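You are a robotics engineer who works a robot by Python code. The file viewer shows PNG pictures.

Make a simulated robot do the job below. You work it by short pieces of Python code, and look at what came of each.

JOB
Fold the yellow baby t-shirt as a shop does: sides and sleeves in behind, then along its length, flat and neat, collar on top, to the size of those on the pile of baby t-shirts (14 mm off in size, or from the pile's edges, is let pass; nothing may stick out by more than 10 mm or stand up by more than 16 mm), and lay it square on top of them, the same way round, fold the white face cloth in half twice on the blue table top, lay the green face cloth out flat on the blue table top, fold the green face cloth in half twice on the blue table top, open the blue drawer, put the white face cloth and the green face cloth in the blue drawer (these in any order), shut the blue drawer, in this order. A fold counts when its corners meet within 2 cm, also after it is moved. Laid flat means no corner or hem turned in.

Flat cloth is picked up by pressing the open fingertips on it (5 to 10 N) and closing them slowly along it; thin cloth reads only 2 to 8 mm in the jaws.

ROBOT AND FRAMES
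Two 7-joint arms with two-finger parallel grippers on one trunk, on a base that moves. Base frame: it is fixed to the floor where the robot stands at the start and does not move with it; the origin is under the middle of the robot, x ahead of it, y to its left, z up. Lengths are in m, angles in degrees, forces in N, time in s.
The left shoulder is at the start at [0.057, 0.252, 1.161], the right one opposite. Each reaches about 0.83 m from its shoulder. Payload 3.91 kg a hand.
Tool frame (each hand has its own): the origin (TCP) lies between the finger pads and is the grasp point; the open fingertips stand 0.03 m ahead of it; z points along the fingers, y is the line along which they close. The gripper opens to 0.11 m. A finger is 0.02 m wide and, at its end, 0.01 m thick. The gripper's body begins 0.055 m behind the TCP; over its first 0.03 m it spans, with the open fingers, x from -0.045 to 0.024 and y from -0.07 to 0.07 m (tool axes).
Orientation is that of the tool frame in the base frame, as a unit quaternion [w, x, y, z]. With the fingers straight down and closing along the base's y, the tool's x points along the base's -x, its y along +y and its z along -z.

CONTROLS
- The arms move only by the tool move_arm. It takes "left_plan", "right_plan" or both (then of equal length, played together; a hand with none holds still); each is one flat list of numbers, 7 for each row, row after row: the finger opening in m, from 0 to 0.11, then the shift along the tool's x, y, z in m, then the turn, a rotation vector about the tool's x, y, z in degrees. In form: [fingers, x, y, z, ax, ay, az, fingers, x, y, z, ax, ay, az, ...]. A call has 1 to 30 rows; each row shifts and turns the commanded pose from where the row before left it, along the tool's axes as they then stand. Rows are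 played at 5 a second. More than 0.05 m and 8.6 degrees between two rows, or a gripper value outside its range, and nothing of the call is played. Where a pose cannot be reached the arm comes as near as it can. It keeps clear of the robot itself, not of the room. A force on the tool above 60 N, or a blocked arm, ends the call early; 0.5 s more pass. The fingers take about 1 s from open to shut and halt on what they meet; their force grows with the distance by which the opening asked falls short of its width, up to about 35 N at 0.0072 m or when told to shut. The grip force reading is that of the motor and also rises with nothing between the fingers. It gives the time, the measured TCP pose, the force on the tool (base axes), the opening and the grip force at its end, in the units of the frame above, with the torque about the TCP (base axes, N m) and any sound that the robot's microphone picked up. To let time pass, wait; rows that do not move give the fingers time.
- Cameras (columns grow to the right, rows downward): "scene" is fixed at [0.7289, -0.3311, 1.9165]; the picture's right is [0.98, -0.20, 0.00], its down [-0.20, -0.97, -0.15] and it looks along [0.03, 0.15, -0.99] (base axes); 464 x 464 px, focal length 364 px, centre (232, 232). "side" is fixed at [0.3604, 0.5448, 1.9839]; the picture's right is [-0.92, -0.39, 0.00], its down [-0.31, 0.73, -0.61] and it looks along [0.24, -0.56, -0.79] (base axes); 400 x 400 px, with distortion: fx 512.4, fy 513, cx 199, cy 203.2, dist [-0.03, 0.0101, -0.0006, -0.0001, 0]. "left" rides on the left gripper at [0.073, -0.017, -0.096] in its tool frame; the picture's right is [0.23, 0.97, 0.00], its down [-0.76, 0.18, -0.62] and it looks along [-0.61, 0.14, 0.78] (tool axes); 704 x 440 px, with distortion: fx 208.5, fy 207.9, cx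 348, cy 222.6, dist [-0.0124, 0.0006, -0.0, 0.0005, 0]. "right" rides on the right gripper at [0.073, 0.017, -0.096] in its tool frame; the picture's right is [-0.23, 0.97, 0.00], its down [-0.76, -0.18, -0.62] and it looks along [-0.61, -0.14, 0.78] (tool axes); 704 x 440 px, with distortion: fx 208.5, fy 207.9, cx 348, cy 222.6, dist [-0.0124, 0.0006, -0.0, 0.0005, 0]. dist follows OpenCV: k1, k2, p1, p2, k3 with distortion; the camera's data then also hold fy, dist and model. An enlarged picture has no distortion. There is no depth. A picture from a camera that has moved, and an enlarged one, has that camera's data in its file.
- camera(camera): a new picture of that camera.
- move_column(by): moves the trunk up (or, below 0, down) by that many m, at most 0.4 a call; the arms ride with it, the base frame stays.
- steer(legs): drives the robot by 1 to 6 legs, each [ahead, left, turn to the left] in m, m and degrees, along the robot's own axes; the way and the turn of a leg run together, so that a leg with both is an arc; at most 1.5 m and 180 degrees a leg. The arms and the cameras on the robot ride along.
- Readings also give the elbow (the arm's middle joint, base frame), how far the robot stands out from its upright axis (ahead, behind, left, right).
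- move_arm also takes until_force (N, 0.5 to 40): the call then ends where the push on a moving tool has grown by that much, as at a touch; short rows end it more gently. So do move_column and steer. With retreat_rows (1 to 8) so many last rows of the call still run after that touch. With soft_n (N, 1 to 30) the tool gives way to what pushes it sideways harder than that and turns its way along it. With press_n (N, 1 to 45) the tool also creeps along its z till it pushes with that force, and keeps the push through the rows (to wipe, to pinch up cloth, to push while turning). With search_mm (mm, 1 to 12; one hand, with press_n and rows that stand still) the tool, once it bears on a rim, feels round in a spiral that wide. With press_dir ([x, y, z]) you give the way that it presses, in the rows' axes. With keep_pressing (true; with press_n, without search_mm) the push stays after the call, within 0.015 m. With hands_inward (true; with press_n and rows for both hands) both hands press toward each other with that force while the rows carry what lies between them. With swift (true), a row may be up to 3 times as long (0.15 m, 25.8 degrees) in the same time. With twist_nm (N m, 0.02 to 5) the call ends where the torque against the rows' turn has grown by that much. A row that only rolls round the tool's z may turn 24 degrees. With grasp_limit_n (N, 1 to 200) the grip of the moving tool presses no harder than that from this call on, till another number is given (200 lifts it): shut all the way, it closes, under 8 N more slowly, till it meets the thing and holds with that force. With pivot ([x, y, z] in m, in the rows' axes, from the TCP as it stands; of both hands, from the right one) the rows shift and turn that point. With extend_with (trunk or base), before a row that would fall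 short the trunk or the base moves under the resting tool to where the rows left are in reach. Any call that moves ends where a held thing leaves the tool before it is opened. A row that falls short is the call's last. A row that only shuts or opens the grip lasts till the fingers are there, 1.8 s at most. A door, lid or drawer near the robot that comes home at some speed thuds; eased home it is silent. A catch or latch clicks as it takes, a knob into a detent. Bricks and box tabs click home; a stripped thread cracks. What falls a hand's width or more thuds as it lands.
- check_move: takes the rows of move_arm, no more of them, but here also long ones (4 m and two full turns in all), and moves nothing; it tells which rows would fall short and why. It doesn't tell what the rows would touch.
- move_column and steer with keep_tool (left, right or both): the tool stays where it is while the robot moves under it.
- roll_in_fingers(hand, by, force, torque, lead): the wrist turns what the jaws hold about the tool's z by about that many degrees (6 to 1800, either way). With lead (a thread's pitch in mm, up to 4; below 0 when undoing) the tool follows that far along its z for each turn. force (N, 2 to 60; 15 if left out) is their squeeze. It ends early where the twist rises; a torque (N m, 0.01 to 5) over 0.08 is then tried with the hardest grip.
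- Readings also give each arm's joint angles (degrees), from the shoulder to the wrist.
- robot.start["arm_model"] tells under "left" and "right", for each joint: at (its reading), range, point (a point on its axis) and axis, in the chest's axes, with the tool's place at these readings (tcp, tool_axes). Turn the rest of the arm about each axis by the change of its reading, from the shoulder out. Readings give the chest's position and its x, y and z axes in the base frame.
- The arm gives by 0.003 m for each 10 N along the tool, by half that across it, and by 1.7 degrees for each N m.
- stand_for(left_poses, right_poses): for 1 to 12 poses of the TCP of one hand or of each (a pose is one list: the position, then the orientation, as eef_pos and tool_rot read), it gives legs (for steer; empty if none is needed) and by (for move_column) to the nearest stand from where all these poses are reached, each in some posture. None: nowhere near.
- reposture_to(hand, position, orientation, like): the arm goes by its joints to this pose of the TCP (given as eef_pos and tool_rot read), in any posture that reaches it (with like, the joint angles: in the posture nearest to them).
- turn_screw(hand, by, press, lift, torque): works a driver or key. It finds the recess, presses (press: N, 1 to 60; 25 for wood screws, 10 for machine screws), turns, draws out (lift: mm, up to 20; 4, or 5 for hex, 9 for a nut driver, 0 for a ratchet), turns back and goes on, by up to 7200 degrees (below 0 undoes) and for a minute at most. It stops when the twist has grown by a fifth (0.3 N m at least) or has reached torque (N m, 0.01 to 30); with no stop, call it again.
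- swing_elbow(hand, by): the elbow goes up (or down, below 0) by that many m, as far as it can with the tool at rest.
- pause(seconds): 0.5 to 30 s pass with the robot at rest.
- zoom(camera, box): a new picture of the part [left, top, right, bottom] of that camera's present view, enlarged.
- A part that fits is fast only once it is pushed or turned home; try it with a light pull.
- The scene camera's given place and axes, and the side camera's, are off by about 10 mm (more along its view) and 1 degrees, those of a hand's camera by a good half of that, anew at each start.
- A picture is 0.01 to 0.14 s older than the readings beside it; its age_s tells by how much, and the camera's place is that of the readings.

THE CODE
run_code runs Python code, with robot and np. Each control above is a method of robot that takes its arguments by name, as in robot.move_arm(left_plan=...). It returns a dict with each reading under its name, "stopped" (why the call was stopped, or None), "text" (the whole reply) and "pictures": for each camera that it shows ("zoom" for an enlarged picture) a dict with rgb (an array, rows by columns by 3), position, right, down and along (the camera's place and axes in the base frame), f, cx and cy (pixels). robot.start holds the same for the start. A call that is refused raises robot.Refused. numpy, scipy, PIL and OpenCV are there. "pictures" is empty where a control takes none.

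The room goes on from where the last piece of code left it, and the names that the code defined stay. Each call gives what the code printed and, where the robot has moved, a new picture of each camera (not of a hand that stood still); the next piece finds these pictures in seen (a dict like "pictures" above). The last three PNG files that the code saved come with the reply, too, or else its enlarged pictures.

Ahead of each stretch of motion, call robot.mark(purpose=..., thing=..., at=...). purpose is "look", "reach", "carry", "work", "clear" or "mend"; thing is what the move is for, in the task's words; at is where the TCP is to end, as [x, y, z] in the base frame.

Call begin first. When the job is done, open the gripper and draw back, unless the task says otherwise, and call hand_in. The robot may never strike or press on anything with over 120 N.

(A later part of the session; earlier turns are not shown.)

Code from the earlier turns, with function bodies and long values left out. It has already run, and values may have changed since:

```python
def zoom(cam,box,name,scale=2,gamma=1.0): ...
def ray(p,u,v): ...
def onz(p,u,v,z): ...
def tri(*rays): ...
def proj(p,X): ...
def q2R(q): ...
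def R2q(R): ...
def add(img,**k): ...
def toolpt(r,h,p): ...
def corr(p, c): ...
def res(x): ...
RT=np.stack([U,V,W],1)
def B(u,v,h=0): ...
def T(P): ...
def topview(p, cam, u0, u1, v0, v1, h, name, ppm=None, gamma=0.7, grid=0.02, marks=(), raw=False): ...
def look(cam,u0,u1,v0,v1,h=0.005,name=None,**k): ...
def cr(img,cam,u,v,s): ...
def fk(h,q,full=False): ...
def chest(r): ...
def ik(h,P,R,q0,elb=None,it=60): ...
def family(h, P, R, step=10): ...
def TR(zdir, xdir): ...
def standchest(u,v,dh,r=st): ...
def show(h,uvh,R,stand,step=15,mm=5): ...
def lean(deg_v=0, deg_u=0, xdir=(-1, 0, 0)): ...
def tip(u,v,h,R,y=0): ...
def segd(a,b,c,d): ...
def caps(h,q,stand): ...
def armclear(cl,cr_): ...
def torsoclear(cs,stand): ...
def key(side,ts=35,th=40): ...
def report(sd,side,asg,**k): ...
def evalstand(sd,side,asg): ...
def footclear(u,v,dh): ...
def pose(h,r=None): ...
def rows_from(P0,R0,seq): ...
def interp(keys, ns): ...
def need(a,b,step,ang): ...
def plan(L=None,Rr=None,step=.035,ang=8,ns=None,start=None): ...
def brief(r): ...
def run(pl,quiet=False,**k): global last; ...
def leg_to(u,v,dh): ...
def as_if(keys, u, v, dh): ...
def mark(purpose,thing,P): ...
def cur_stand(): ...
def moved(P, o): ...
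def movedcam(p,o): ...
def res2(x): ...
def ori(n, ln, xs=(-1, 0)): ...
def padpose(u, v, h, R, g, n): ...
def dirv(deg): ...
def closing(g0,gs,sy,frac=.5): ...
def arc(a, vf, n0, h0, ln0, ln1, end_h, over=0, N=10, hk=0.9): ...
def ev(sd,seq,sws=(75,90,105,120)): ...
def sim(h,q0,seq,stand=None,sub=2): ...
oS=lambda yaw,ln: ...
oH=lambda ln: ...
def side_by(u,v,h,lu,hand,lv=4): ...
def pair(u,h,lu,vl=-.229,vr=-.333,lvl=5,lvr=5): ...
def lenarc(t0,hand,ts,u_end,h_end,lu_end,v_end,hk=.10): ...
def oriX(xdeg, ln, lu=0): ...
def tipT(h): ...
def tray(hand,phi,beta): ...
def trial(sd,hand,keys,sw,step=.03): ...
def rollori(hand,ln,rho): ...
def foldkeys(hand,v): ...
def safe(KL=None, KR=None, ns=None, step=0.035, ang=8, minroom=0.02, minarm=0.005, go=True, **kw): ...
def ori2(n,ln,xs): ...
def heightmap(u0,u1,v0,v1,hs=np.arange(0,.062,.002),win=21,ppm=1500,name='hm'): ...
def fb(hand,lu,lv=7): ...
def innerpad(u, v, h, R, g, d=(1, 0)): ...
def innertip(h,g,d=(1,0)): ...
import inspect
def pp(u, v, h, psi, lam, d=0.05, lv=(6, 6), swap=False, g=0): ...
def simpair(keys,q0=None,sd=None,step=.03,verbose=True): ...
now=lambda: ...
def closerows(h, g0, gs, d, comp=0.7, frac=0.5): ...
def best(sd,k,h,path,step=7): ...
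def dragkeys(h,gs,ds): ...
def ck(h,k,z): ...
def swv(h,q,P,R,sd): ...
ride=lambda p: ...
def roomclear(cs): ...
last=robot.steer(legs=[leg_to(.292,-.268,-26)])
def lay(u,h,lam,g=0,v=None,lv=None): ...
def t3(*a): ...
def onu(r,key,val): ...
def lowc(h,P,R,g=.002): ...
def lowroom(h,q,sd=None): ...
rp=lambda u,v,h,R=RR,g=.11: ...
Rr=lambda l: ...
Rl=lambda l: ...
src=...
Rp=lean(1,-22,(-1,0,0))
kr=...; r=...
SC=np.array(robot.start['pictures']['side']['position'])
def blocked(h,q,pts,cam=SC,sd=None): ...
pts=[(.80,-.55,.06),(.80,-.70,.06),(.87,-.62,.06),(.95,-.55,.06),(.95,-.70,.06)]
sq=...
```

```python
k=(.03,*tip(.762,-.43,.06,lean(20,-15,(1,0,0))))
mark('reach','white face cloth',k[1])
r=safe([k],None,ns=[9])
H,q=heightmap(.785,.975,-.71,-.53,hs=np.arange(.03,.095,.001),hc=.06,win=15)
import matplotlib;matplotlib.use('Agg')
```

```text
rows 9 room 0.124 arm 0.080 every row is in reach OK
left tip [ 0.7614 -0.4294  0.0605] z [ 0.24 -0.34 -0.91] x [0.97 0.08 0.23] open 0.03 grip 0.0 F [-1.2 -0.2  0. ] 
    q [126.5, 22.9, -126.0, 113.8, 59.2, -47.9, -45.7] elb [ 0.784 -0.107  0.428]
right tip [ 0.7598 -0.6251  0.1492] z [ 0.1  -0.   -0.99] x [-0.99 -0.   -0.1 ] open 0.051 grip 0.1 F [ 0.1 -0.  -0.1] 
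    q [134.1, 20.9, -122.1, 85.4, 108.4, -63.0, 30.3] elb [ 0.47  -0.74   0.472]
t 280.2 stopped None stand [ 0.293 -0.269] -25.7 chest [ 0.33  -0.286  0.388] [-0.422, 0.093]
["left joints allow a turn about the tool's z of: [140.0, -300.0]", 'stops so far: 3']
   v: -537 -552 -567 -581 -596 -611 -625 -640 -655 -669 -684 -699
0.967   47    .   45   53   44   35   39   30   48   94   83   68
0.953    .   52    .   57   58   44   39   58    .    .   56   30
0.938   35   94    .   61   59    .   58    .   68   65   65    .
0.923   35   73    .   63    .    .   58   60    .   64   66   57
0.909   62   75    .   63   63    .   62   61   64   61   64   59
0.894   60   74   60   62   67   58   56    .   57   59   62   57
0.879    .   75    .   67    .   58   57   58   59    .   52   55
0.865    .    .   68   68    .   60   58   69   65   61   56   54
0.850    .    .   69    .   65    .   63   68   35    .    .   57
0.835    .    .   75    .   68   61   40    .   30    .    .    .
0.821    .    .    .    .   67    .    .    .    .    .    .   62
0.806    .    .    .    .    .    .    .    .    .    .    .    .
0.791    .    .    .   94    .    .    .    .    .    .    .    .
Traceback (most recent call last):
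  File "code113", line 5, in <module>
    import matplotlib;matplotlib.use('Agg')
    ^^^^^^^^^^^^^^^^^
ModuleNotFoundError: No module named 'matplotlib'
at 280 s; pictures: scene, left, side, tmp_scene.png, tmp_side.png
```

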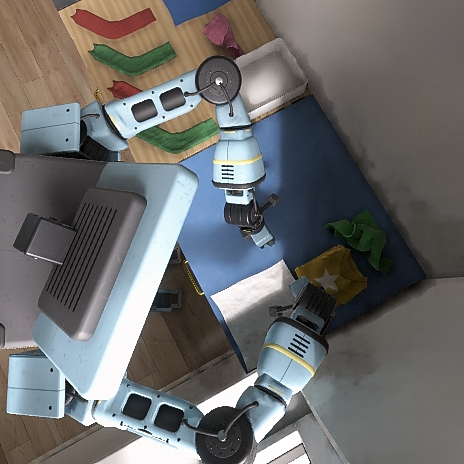

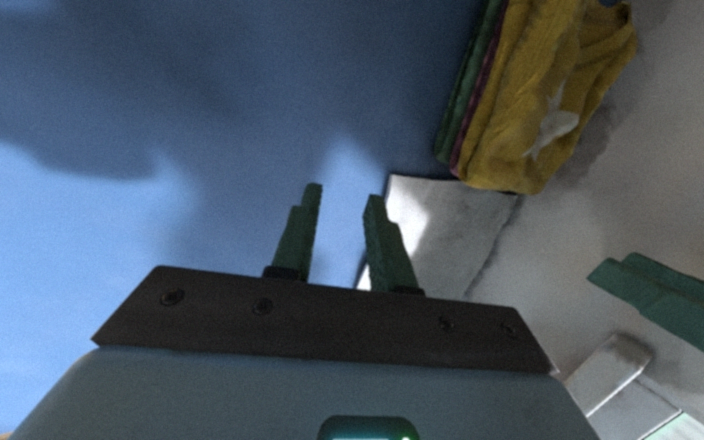

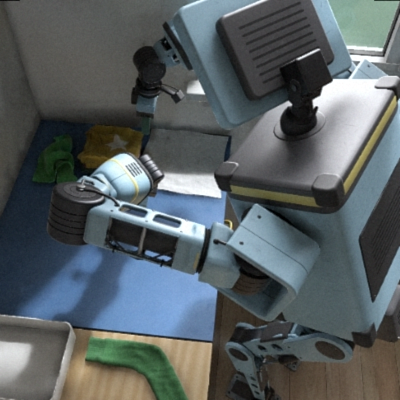

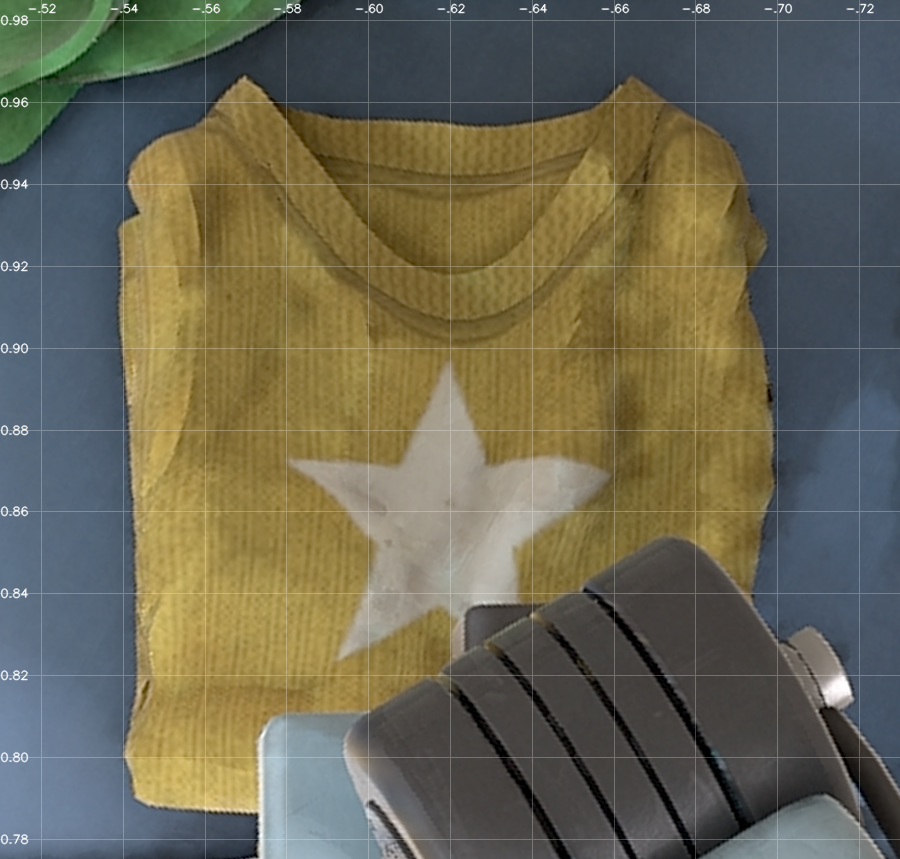

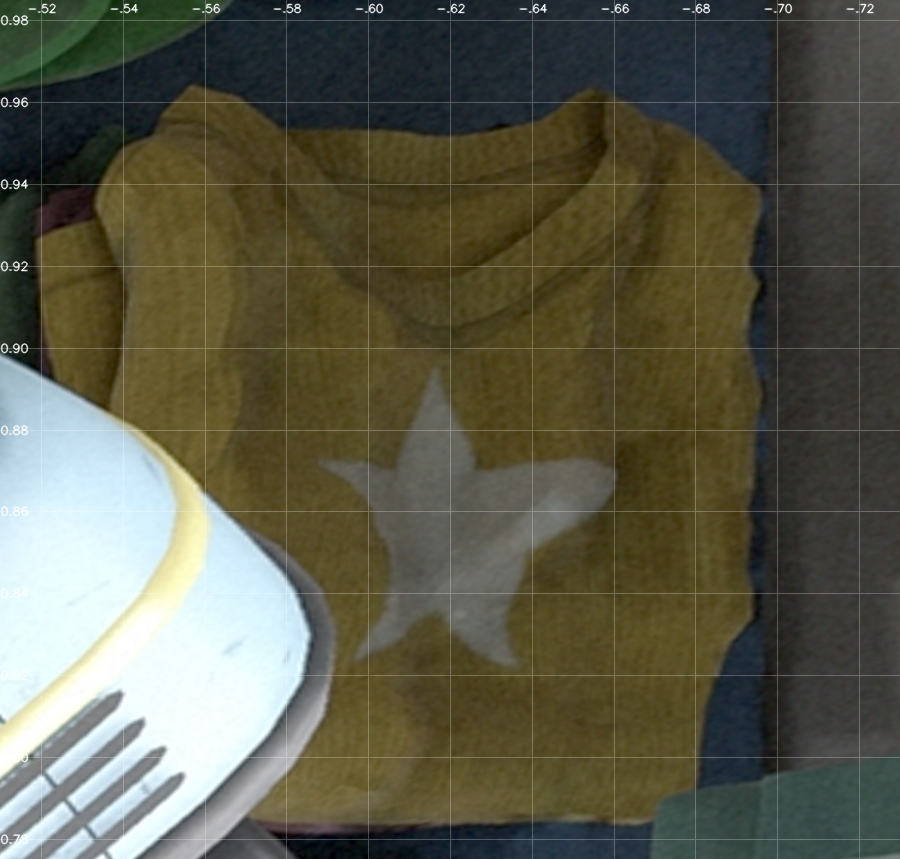

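```python
s=inspect.getsource(safe).replace("    t=robot.check_move","    hand=min(roomclear(c[3:5]) for h in K for c in C[h]);print('hand room %.3f'%hand,end=' ')\n    t=robot.check_move").replace("and arm>minarm","and arm>minarm and hand>minhand").replace("minarm=.005,","minarm=.005,minhand=.008,")
exec(s)
Rp=lean(2,-14,(1,0,0));lp=lambda u,v,h,g,R=Rp:innerpad(u,v,h,R,g,(0,1))
kl=[lp(.85,-.50,.10,.02,lean(9,-15,(1,0,0))),lp(.903,-.542,.088,.016),lp(.905,-.543,.050,.016)]
RN=lean(5,-3,(-1,0,0))
kr=[(.04,*tip(.67,-.58,.12,lean(2,-5,(-1,0,0)))),(.03,*tip(.58,-.52,.07,RN)),(.03,*tip(.548,-.50,.04,RN))]
simpair([now()]+list(zip(kl,kr)))
mark('work','yellow baby t-shirt',kl[-1][1])
r=safe(kl,kr,ns=[5,4,4])
if r:
    R2=lean(0,-10,(1,0,0))
    kl=[lp(.902,-.543,.086,.018),lp(.86,-.574,.088,.07,R2),lp(.857,-.576,.051,.07,R2),lp(.855,-.576,.088,.07,R2),lp(.81,-.50,.09,.04,lean(10,-13,(1,0,0))),(.03,*tip(.762,-.43,.06,lean(20,-15,(1,0,0))))]
    r=safe(kl,None,ns=[3,4,4,3,4,4])
    if r: H,q=heightmap(.785,.975,-.71,-.53,hs=np.arange(.03,.095,.001),hc=.06,win=15)
```

```text
1 n 5 err 0.000 0.000 arm 0.041 room 0.050 torso 0.060 [ 127    7 -122   78   93  -56  -81] [ 139   24 -127  109   99  -57   51]
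2 n 4 err 0.000 0.000 arm 0.091 room 0.054 torso 0.029 [ 117   -8 -119   40  102  -67 -106] [ 138   16 -132  126   84  -54   79]
3 n 2 err 0.000 0.000 arm 0.151 room 0.087 torso 0.027 [ 112  -10 -120   34  101  -65 -108] [ 133   13 -133  130   75  -53   91]
hand room 0.059 rows 13 room 0.050 arm 0.041 every row is in reach OK
left tip [ 0.9048 -0.5514  0.0501] z [ 0.24 -0.03 -0.97] x [0.97 0.01 0.24] open 0.016 grip 0.0 F [-0.4 -0.1  0.6] 
    q [110.6, -9.8, -116.5, 33.1, 96.9, -66.3, -108.5] elb [ 0.709 -0.283  0.344]
right tip [ 0.5479 -0.4998  0.0402] z [ 0.06 -0.09 -0.99] x [-1.   -0.   -0.06] open 0.03 grip 0.0 F [ 0.2 -0.1  0.1] 
    q [130.1, 15.6, -130.1, 130.2, 73.8, -58.1, 89.3] elb [ 0.495 -0.722  0.448]
t 283.1 stopped None stand [ 0.293 -0.269] -25.7 chest [ 0.33  -0.286  0.387] [-0.422, 0.093]
["left joints allow a turn about the tool's z of: [60.0, -280.0]", "right joints allow a turn about the tool's z of: [90.0, -270.0]", 'stops so far: 3']
hand room 0.098 rows 22 room 0.122 arm 0.093 left hand would fall short: row 6, 7, 9, 10, 11 (row 6: the arm would meet the robot's body; short by 0.024 m and 1.0 degrees; another posture of the arm reaches the last pose; with extend_with the robot looks for a place from which the rows are in reach) NOT MOVED
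{'left': array([ 121.,   26., -119.,  114.,   58.,  -54.,  -51.])}
at 283 s; pictures: scene, right, left, side
```

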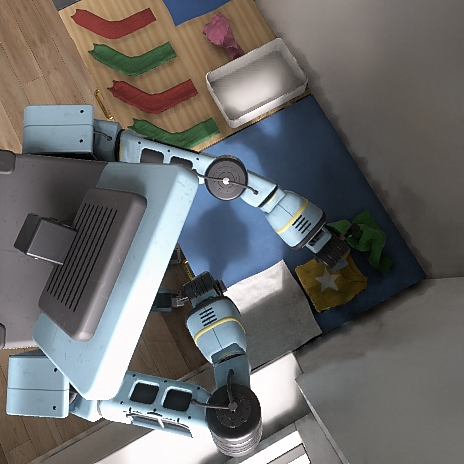

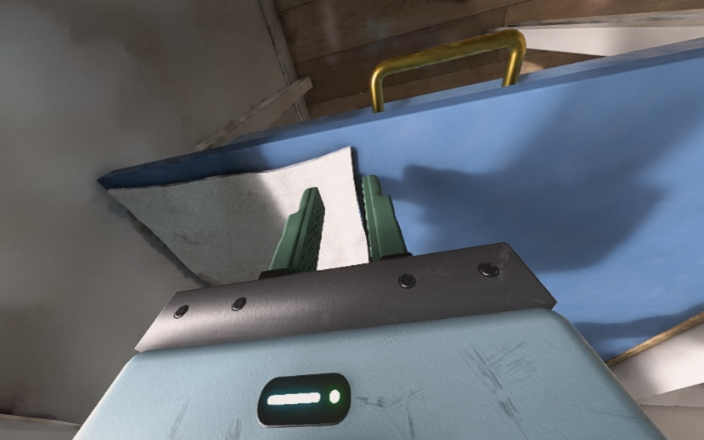

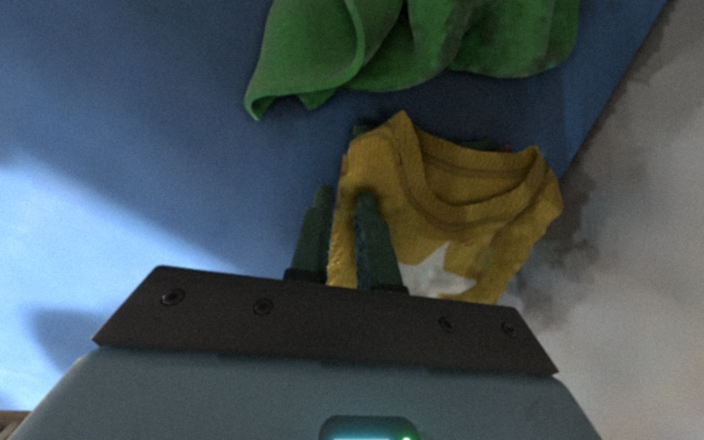

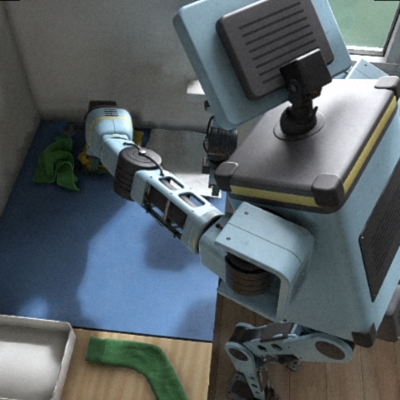

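```python
RA=lean(9,-12,(1,0,0));RB=lean(26,-14,(1,0,0))
kl=[lp(.902,-.543,.086,.018),(.012,*tip(.855,-.576,.088,RA)),(.012,*tip(.852,-.578,.052,RA)),(.012,*tip(.853,-.580,.088,lean(13,-12,(1,0,0)))),(.006,*tip(.86,-.640,.088,RB)),(.006,*tip(.86,-.648,.053,RB))]
mark('work','yellow baby t-shirt',kl[-1][1])
r=safe(kl,None,ns=[3,3,4,3,4,4])
if r:
    kl=[(.006,*tip(.858,-.640,.092,RB)),(.02,*tip(.82,-.54,.10,lean(23,-14,(1,0,0)))),(.03,*tip(.762,-.43,.06,lean(20,-15,(1,0,0))))]
    mark('reach','white face cloth',kl[-1][1])
    r=safe(kl,None,ns=[3,4,5])
    if r: H,q=heightmap(.785,.975,-.71,-.53,hs=np.arange(.03,.095,.001),hc=.06,win=15)
```

```text
hand room 0.099 rows 21 room 0.113 arm 0.140 every row is in reach OK
left tip [ 0.8605 -0.6471  0.0527] z [ 0.22 -0.43 -0.88] x [0.98 0.09 0.2 ] open 0.0056 grip 0.0 F [-1.1  0.   1.2] 
    q [110.0, -7.9, -113.8, 44.2, 94.1, -42.8, -95.1] elb [ 0.716 -0.275  0.34 ]
right tip [ 0.5481 -0.4999  0.0405] z [ 0.06 -0.09 -0.99] x [-1.   -0.   -0.06] open 0.03 grip 0.0 F [ 0.2 -0.2 -0.1] 
    q [130.3, 15.7, -130.0, 130.2, 74.0, -58.2, 89.2] elb [ 0.495 -0.722  0.448]
t 287.8 stopped None stand [ 0.293 -0.269] -25.7 chest [ 0.33  -0.286  0.387] [-0.422, 0.093]
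["left joints allow a turn about the tool's z of: [70.0, -270.0]", 'stops so far: 3']
hand room 0.103 rows 12 room 0.124 arm 0.112 every row is in reach OK
left tip [ 0.7617 -0.4313  0.0597] z [ 0.24 -0.33 -0.91] x [0.97 0.09 0.23] open 0.0305 grip 0.2 F [-1.1 -0.1  0. ] 
    q [127.0, 21.8, -127.0, 113.2, 59.5, -47.2, -45.1] elb [ 0.783 -0.114  0.433]
right tip [ 0.5485 -0.5003  0.0396] z [ 0.06 -0.09 -0.99] x [-1.   -0.   -0.06] open 0.03 grip 0.1 F [ 0.2 -0.3  0.1] 
    q [129.6, 15.5, -130.4, 129.8, 73.6, -57.9, 89.3] elb [ 0.495 -0.721  0.448]
t 290.9 stopped None stand [ 0.293 -0.269] -25.7 chest [ 0.33  -0.286  0.389] [-0.422, 0.093]
["left joints allow a turn about the tool's z of: [140.0, -300.0]", 'stops so far: 3']
   v: -537 -552 -567 -581 -596 -611 -625 -640 -655 -669 -684 -699
0.967   93    .   45   53   44   38   34   30   47   49   83    .
0.953    .   50    .   57   55   43   71   58    .   40   56   74
0.938   50   94   61   60   39   94   64   63   66   66   64   62
0.923   36   64   62   62   59    .   59   59   66   64   67   56
0.909   51   58    .   62   62   57   61   60   64   62   60   94
0.894   38   59   69   57   69    .   55    .   65    .   47   56
0.879   39    .    .   62   65   40   53   92   63    .   51   54
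0.865    .    .    .   65   67    .   94   64   65   59   57   55
0.850    .    .    .    .   64   38   37   72   66   53   58   56
0.835    .    .    .    .   87   59   54   53    .   55   61   59
0.821    .    .    .    .   72   58   53   53    .    .   56   65
0.806    .    .    .    .   71   59   61   59    .   47   55   71
0.791    .    .    .    .   71   37   30   30   30   30   30    .
at 291 s; pictures: scene, left, side, tmp_scene.png, tmp_side.png
```

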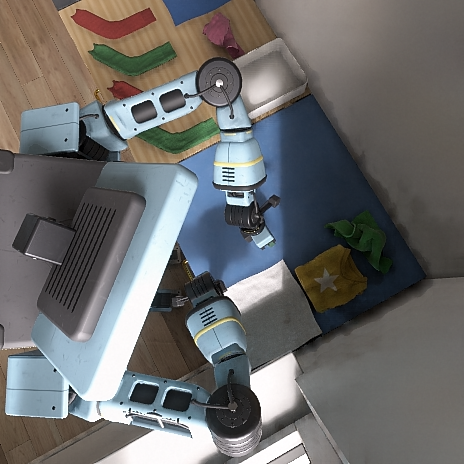

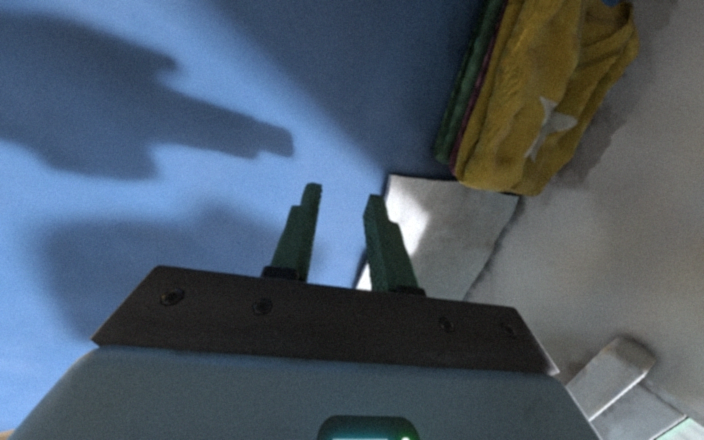

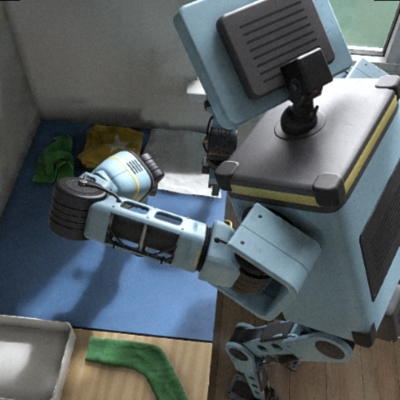

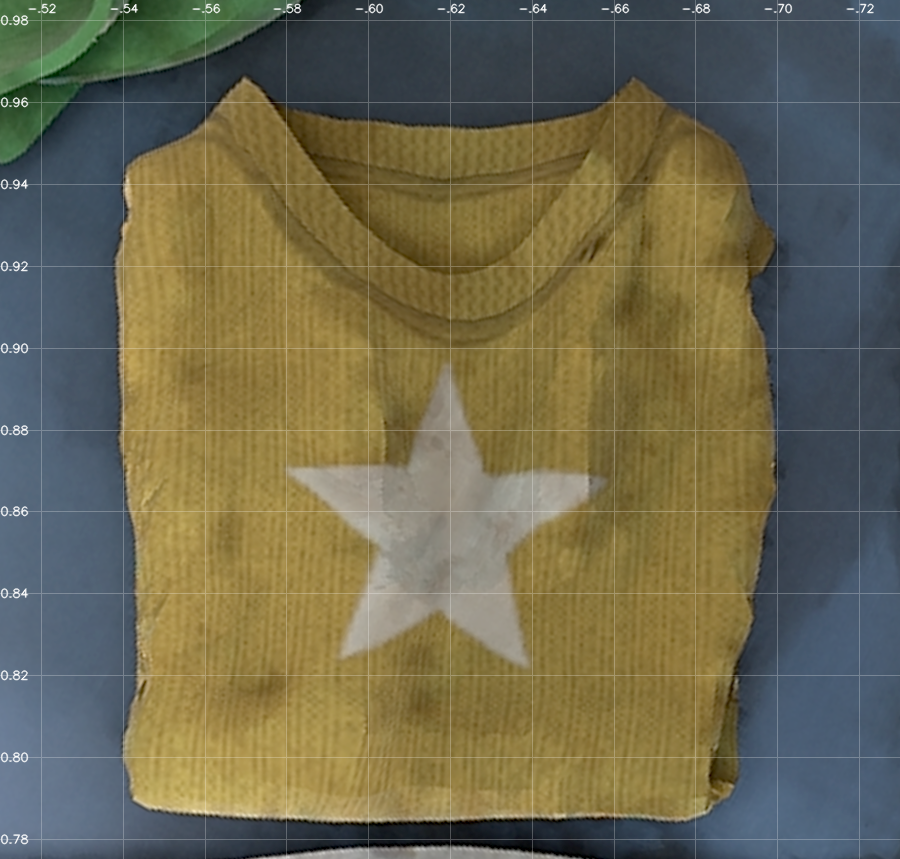

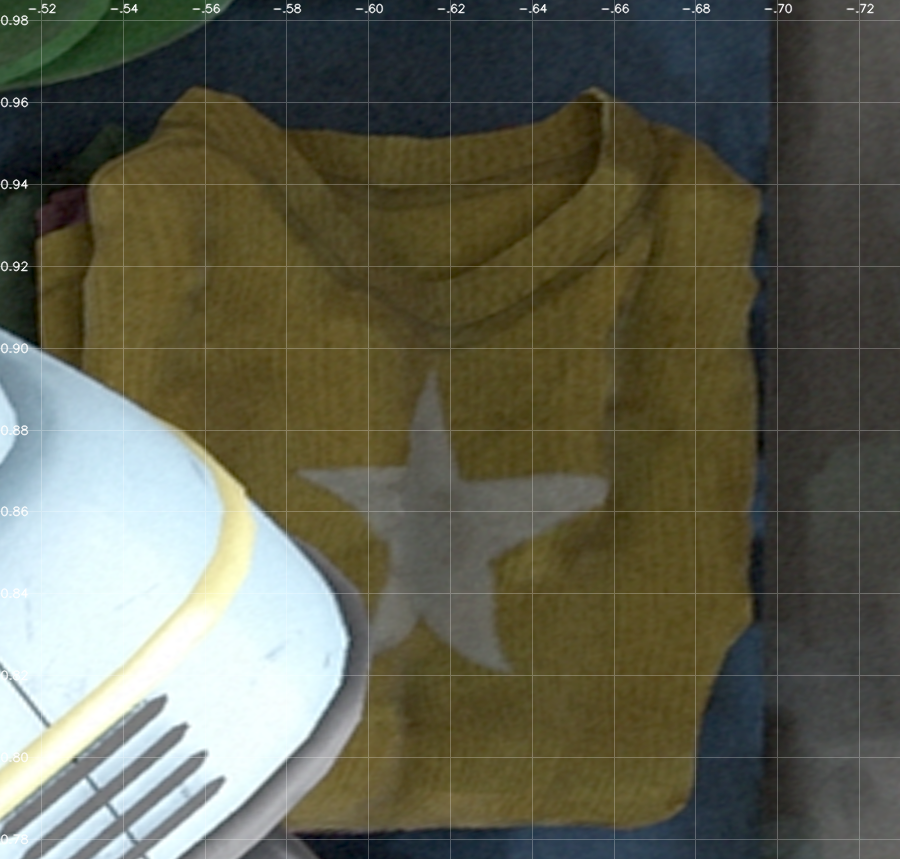

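```python
def w1(v,h,ll,lr,g=0,du=0,ul=.767,ur=.545): return [(g,*tip(ul+du,v-.007,h+.004,lean(ll,-4,(1,0,0)))),(g,*tip(ur+du,v,h,lean(lr,2,(-1,0,0))))]
keys=[now(),w1(-.505,.004,7,5),w1(-.465,.045,7,2),w1(-.38,.10,5,-8,du=.01),w1(-.43,.115,5,-8,du=.01),w1(-.50,.065,5,-10,du=.01),w1(-.545,.015,5,-10,du=.01),w1(-.57,.03,8,-5,du=.01)]
q=simpair(keys)
print('fold 2')
k2=[keys[-1],[(0,*tip(.77,-.48,.07,lean(8,0,(.5,1,0)))),(0,*tip(.64,-.58,.07,lean(-3,0,(-1,-.7,0))))],pp(.77,-.50,.03,0,6,lv=(10,2)),pp(.77,-.50,.004,0,6,lv=(10,2)),pp(.66,-.50,.115,0,0,lv=(10,2)),pp(.56,-.50,.02,0,-5,lv=(12,0)),pp(.54,-.50,.04,0,-5,lv=(12,0))]
simpair(k2,q);
look('scene',.50,.82,-.78,-.46,h=0.003,name='a',grid=.01);look('right',.50,.62,-.56,-.44,h=0.003,name='b',grid=.01);
```

```text
1 n 4 err 0.000 0.000 arm 0.092 room 0.078 torso 0.057 [ 117    3 -123   78   95  -52  -79] [ 125   14 -133  124   77  -56   84]
2 n 2 err 0.000 0.000 arm 0.099 room 0.083 torso 0.062 [ 124   11 -124   91   95  -53  -76] [ 128   12 -126  126   83  -57   85]
3 n 4 err 0.000 0.000 arm 0.100 room 0.085 torso 0.060 [ 134   24 -125  106   96  -56  -77] [ 129    9 -115  125   93  -56   85]
4 n 2 err 0.000 0.000 arm 0.104 room 0.072 torso 0.070 [ 133   17 -121   98  101  -59  -79] [ 132   18 -116  128   95  -57   78]
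5 n 3 err 0.000 0.000 arm 0.104 room 0.021 torso 0.056 [ 124    5 -121   80  101  -58  -82] [ 127   29 -124  127   89  -53   66]
6 n 3 err 0.000 0.000 arm 0.105 room 0.003 torso 0.039 [ 115   -4 -121   64  101  -58  -88] [ 123   34 -129  122   85  -49   58]
7 n 1 err 0.000 0.000 arm 0.104 room 0.001 torso 0.035 [ 115   -6 -119   61  102  -57  -89] [ 126   35 -130  123   85  -53   59]
fold 2
1 n 8 err 0.000 0.000 arm 0.086 room 0.003 torso 0.041 [ 127   10 -125   88  105  -51  -21] [ 129   29 -124  109   96  -58   13]
2 n 7 err 0.000 0.000 arm 0.035 room 0.032 torso 0.065 [ 124   15 -127   89  109  -46   -1] [ 114    6 -115   64  106  -71  -62]
3 n 1 err 0.000 0.000 arm 0.035 room 0.078 torso 0.064 [ 121   14 -128   87  108  -44   -1] [ 111    5 -116   62  105  -69  -63]
4 n 6 err 0.000 0.000 arm 0.035 room 0.040 torso 0.059 [ 142    8 -127  113  101  -43   30] [ 130   25 -117  107  100  -65  -40]
5 n 5 err 0.000 0.000 arm 0.035 room 0.014 torso 0.007 [ 135  -11 -133  119   67  -40   75] [ 123   31 -129  127   68  -57  -14]
6 n 1 err 0.000 0.000 arm 0.035 room 0.007 torso 0.002 [ 137  -12 -129  122   69  -42   76] [ 126   33 -129  133   68  -58  -12]
at 291 s; pictures: a.png, b.png
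```

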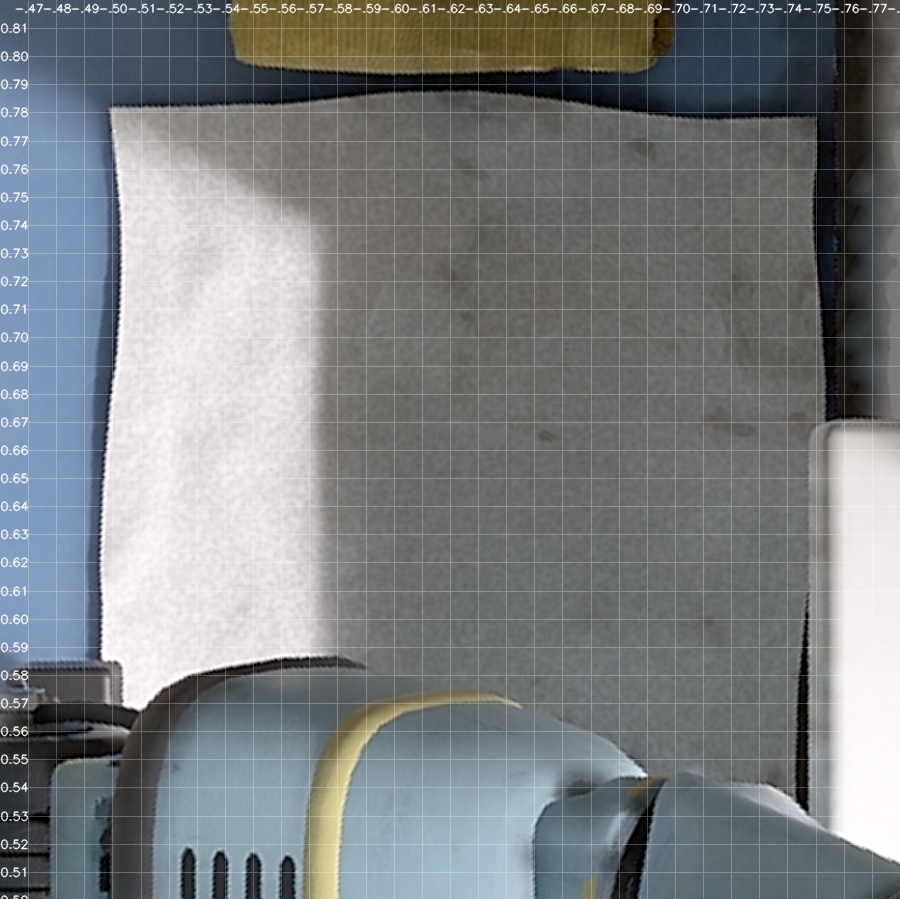

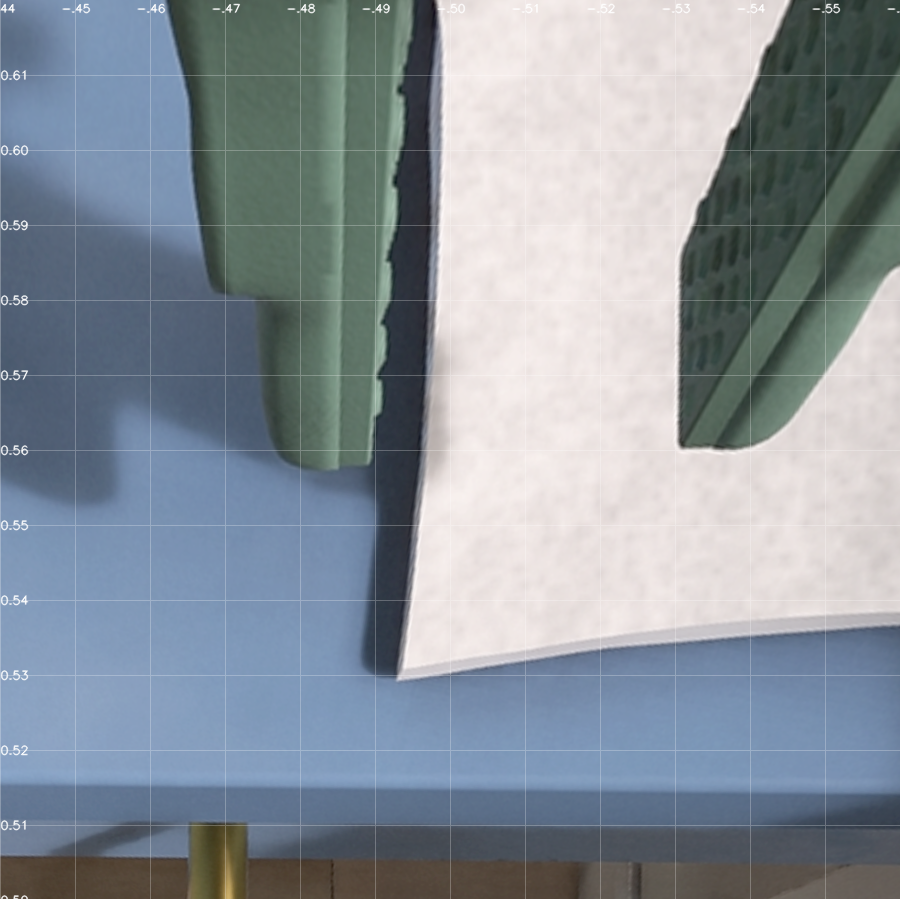

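```python
keys=[now(),w1(-.507,.004,7,5),w1(-.46,.04,7,2),w1(-.31,.10,5,-10,du=.02),w1(-.36,.115,3,-10,du=.02),w1(-.43,.065,-2,-8,du=.02),w1(-.475,.015,-5,-6,du=.02),w1(-.50,.03,-2,-2,du=.02)]
q=simpair(keys)
print('fold 2')
k2=[keys[-1],[(0,*tip(.79,-.43,.07,lean(5,0,(.7,1,0)))),(0,*tip(.66,-.51,.07,lean(-3,0,(-1,-.7,0))))],pp(.79,-.43,.03,0,6,lv=(7,5)),pp(.79,-.43,.004,0,6,lv=(7,5)),pp(.68,-.43,.115,0,0,lv=(7,5)),pp(.58,-.43,.02,0,-5,lv=(7,5)),pp(.55,-.43,.04,0,-5,lv=(7,5))]
simpair(k2,q);
```

```text
1 n 4 err 0.000 0.000 arm 0.092 room 0.078 torso 0.056 [ 117    3 -123   78   95  -52  -80] [ 125   14 -133  124   77  -56   84]
2 n 2 err 0.000 0.000 arm 0.099 room 0.083 torso 0.062 [ 124   11 -124   91   94  -52  -76] [ 127   11 -126  126   83  -57   86]
3 n 6 err 0.000 0.000 arm 0.100 room 0.084 torso 0.035 [ 138   35 -130  115   92  -55  -80] [ 126   -2 -110  118   94  -56   89]
4 n 2 err 0.000 0.000 arm 0.104 room 0.087 torso 0.045 [ 137   26 -126  107   99  -58  -81] [ 128    8 -111  122   95  -57   84]
5 n 3 err 0.000 0.000 arm 0.100 room 0.078 torso 0.068 [ 127   11 -125   89  102  -61  -83] [ 125   16 -119  124   88  -55   78]
6 n 3 err 0.000 0.000 arm 0.099 room 0.059 torso 0.049 [ 119    0 -125   71  103  -64  -87] [ 121   20 -126  121   82  -52   74]
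7 n 1 err 0.000 0.000 arm 0.098 room 0.054 torso 0.045 [ 119   -1 -123   69  104  -63  -88] [ 125   21 -127  122   83  -56   73]
fold 2
1 n 7 err 0.000 0.000 arm 0.071 room 0.054 torso 0.051 [ 129   16 -127   92  106  -52  -32] [ 127   18 -121  106   97  -59   21]
2 n 7 err 0.000 0.000 arm 0.034 room 0.074 torso 0.045 [ 128   23 -132   96  109  -46   -5] [ 111   -2 -112   56  107  -73  -60]
3 n 1 err 0.000 0.000 arm 0.035 room 0.078 torso 0.044 [ 125   22 -133   93  108  -44   -5] [ 108   -4 -113   53  106  -71  -62]
4 n 6 err 0.000 0.000 arm 0.035 room 0.077 torso 0.048 [ 146   17 -133  122  100  -43   27] [ 126   17 -112  103  101  -65  -35]
5 n 5 err 0.000 0.000 arm 0.035 room 0.050 torso 0.030 [ 135   -3 -136  128   65  -43   73] [ 120   22 -125  124   71  -54  -10]
6 n 2 err 0.000 0.000 arm 0.035 room 0.040 torso 0.022 [ 137   -5 -131  131   67  -46   77] [ 123   24 -125  131   69  -56   -5]
at 291 s; pictures: none, as the robot has not moved
```

```python
RLw=lean(6,-3,(1,0,0));RRw=lean(5.5,0,(-1,0,0))
kl=[(.03,*tip(.765,-.49,.04,lean(11,-7,(1,0,0)))),innerpad(.765,-.531,.020,RLw,.03,(0,-1))]
kr=[innerpad(.548,-.518,.028,RRw,.03,(0,-1)),innerpad(.548,-.5195,.015,RRw,.03,(0,-1))]
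mark('reach','white face cloth',kl[-1][1])
r=safe(kl,kr,ns=[4,3])
look('left',.70,.82,-.57,-.45,h=0.007,name='a',grid=.01);look('right',.50,.62,-.56,-.44,h=0.003,name='b',grid=.01);
for h in('left','right'): print(h,innertip(h,.03,(0,-1)).round(4),innertip(h,.03,(0,1)).round(4))
```

```text
hand room 0.089 rows 7 room 0.080 arm 0.094 every row is in reach OK
left tip [ 0.7646 -0.5158  0.0187] z [ 0.05 -0.1  -0.99] x [1.   0.   0.05] open 0.0305 grip 0.0 F [-0.5  0.3 -0.2] 
    q [117.5, 3.4, -120.5, 77.5, 96.0, -55.7, -81.2] elb [ 0.755 -0.22   0.38 ]
right tip [ 0.5479 -0.5042  0.014 ] z [-0.   -0.09 -1.  ] x [-1. -0.  0.] open 0.03 grip 0.0 F [ 0.2 -0.2  0. ] 
    q [124.4, 16.5, -129.4, 125.7, 74.8, -60.4, 84.6] elb [ 0.496 -0.728  0.415]
t 292.8 stopped None stand [ 0.293 -0.269] -25.7 chest [ 0.33  -0.286  0.387] [-0.422, 0.093]
["left joints allow a turn about the tool's z of: [90.0, -260.0]", "right joints allow a turn about the tool's z of: [90.0, -260.0]", 'stops so far: 3']
left [ 0.7646 -0.5307  0.0203] [ 0.7647 -0.5009  0.0171]
right [ 0.5479 -0.5191  0.0154] [ 0.5478 -0.4892  0.0126]
at 293 s; pictures: scene, right, left, side, a.png, b.png
```

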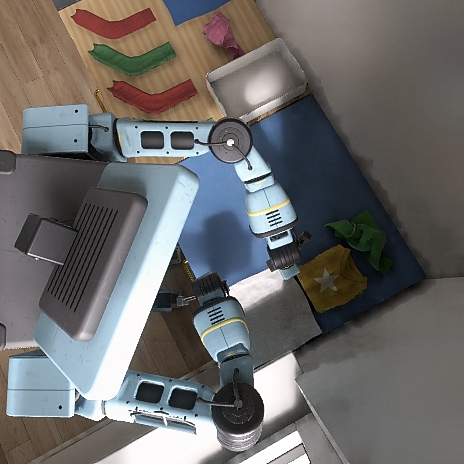

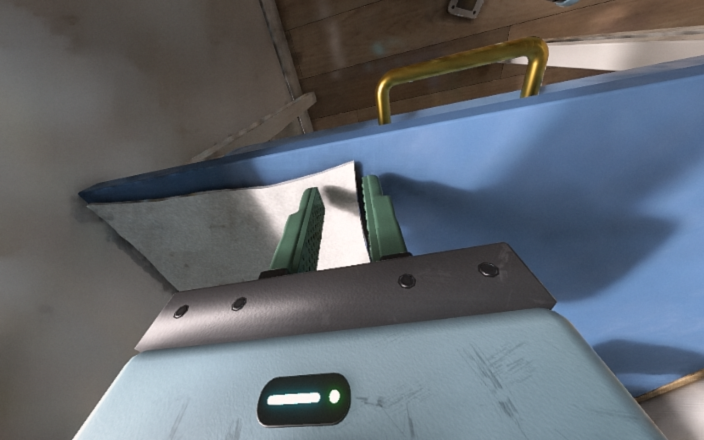

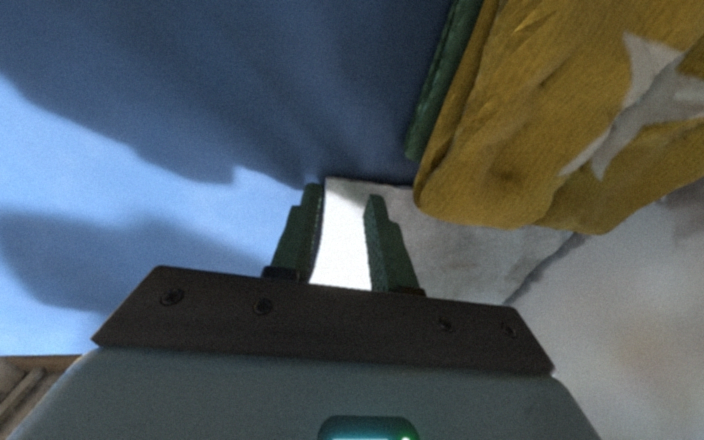

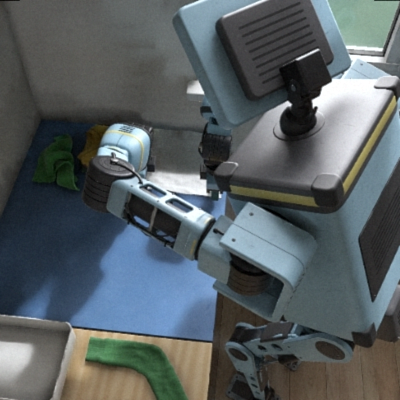

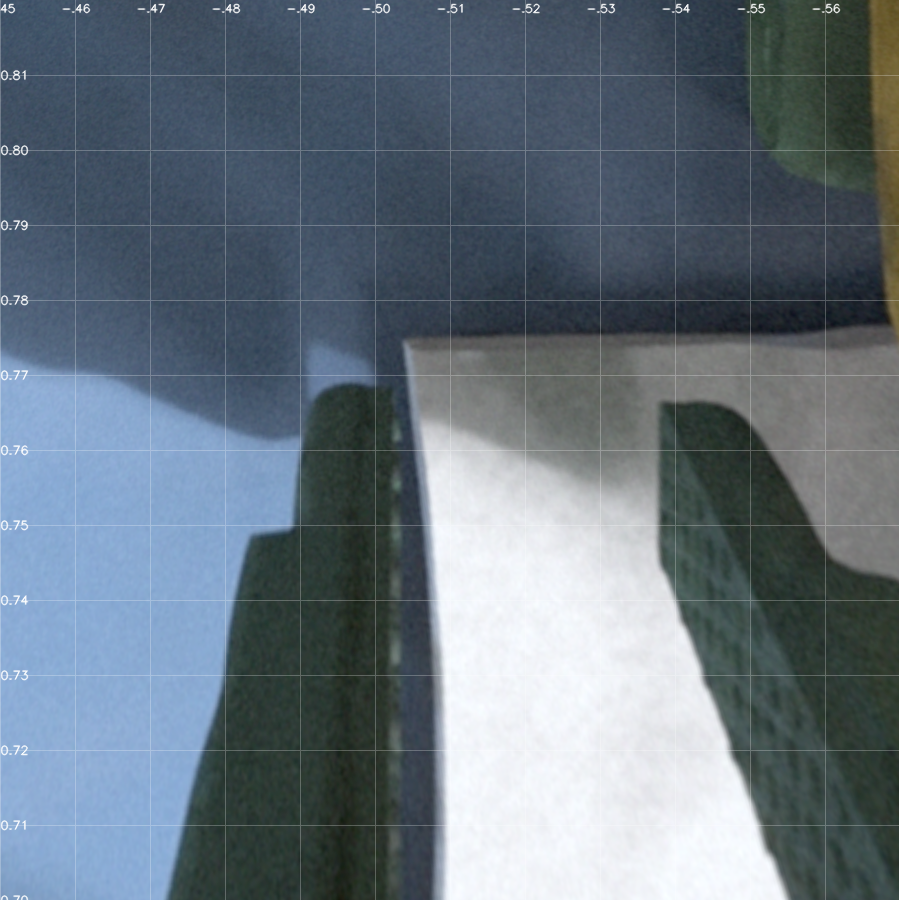

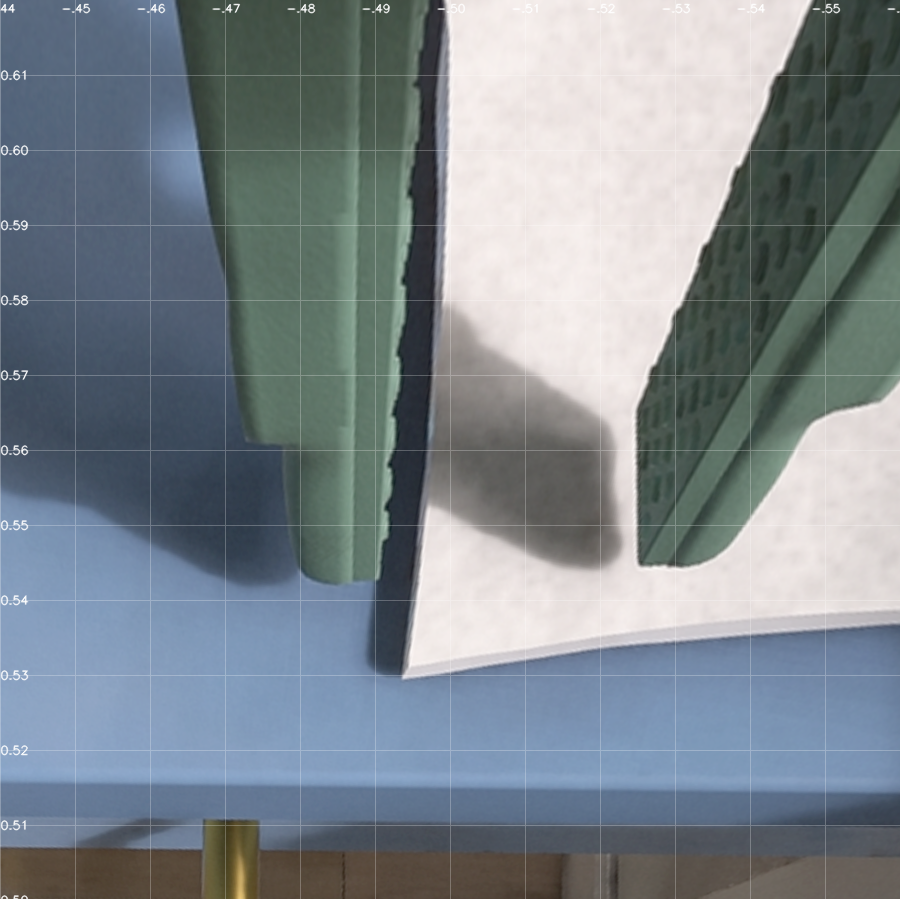

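```python
def pinch(hands,g0,d,press=6,gs=None,comp=.7):
    rows=[g0,0,0,.002,0,0,0]*2+[g0,0,0,0,0,0,0]*4
    r=run({h+'_plan':rows for h in hands},press_n=press,quiet=True)
    for h in hands: print(h,'pressed',innertip(h,g0,d[h]).round(4),'F',(RT.T@np.array(r[h+'_contact_force'])).round(1))
    gs=gs or [float(round(x,4)) for x in np.linspace(g0,.007,int(round((g0-.007)/.0045))+1)[1:]]+[0,0]
    return run({h+'_plan':closerows(h,g0,gs,d[h],comp) for h in hands},press_n=press)
kl=[innerpad(.761,-.529,.0125,RLw,.03,(0,-1))];kr=[innerpad(.548,-.5195,.008,RRw,.03,(0,-1))]
r=safe(kl,kr,ns=[2])
r=pinch(('left','right'),.03,{'left':(0,-1),'right':(0,-1)})
zoom('left',[260,120,460,260],'a',scale=1);zoom('right',[240,120,440,260],'b',scale=1);
```

```text
hand room 0.082 rows 2 room 0.073 arm 0.102 every row is in reach OK
left tip [ 0.7617 -0.5138  0.0113] z [ 0.06 -0.1  -0.99] x [1.   0.01 0.05] open 0.0305 grip 0.0 F [-0.7  0.3  0.3] 
    q [117.0, 3.3, -121.1, 78.0, 95.0, -54.9, -79.6] elb [ 0.755 -0.219  0.377]
right tip [ 0.548  -0.5044  0.0064] z [ 0.  -0.1 -1. ] x [-1.    0.01 -0.  ] open 0.03 grip 0.0 F [ 0.  -0.2  0. ] 
    q [121.0, 17.9, -127.4, 125.2, 72.3, -63.5, 84.9] elb [ 0.493 -0.734  0.396]
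t 293.6 stopped None stand [ 0.293 -0.269] -25.7 chest [ 0.33  -0.286  0.386] [-0.422, 0.093]
["left joints allow a turn about the tool's z of: [90.0, -260.0]", "right joints allow a turn about the tool's z of: [110.0, -260.0]", 'stops so far: 3']
left pressed [ 0.7621 -0.5293  0.0081] F [-0.2  0.7  4.2]
right pressed [ 0.5478 -0.5197  0.0039] F [0.6 0.6 6.2]
left tip [ 0.7615 -0.5261  0.0065] z [ 0.05 -0.11 -0.99] x [1.   0.01 0.05] open 0.0039 grip 34.9 F [-1.1  1.4  6.7] 
    q [115.2, 1.4, -120.0, 74.0, 95.4, -55.8, -81.5] elb [ 0.749 -0.229  0.367]
right tip [ 0.5484 -0.5163  0.0029] z [ 0.01 -0.1  -0.99] x [-1.   -0.   -0.01] open 0.0036 grip 33.8 F [2.  0.3 5.1] 
    q [120.9, 19.6, -128.4, 125.0, 71.3, -63.0, 83.2] elb [ 0.486 -0.742  0.395]
t 296.9 stopped None stand [ 0.293 -0.269] -25.7 chest [ 0.33  -0.285  0.387] [-0.422, 0.093]
["left joints allow a turn about the tool's z of: [90.0, -260.0]", "right joints allow a turn about the tool's z of: [120.0, -260.0]", 'stops so far: 3']
at 297 s; pictures: scene, right, left, side, a.png, b.png
```

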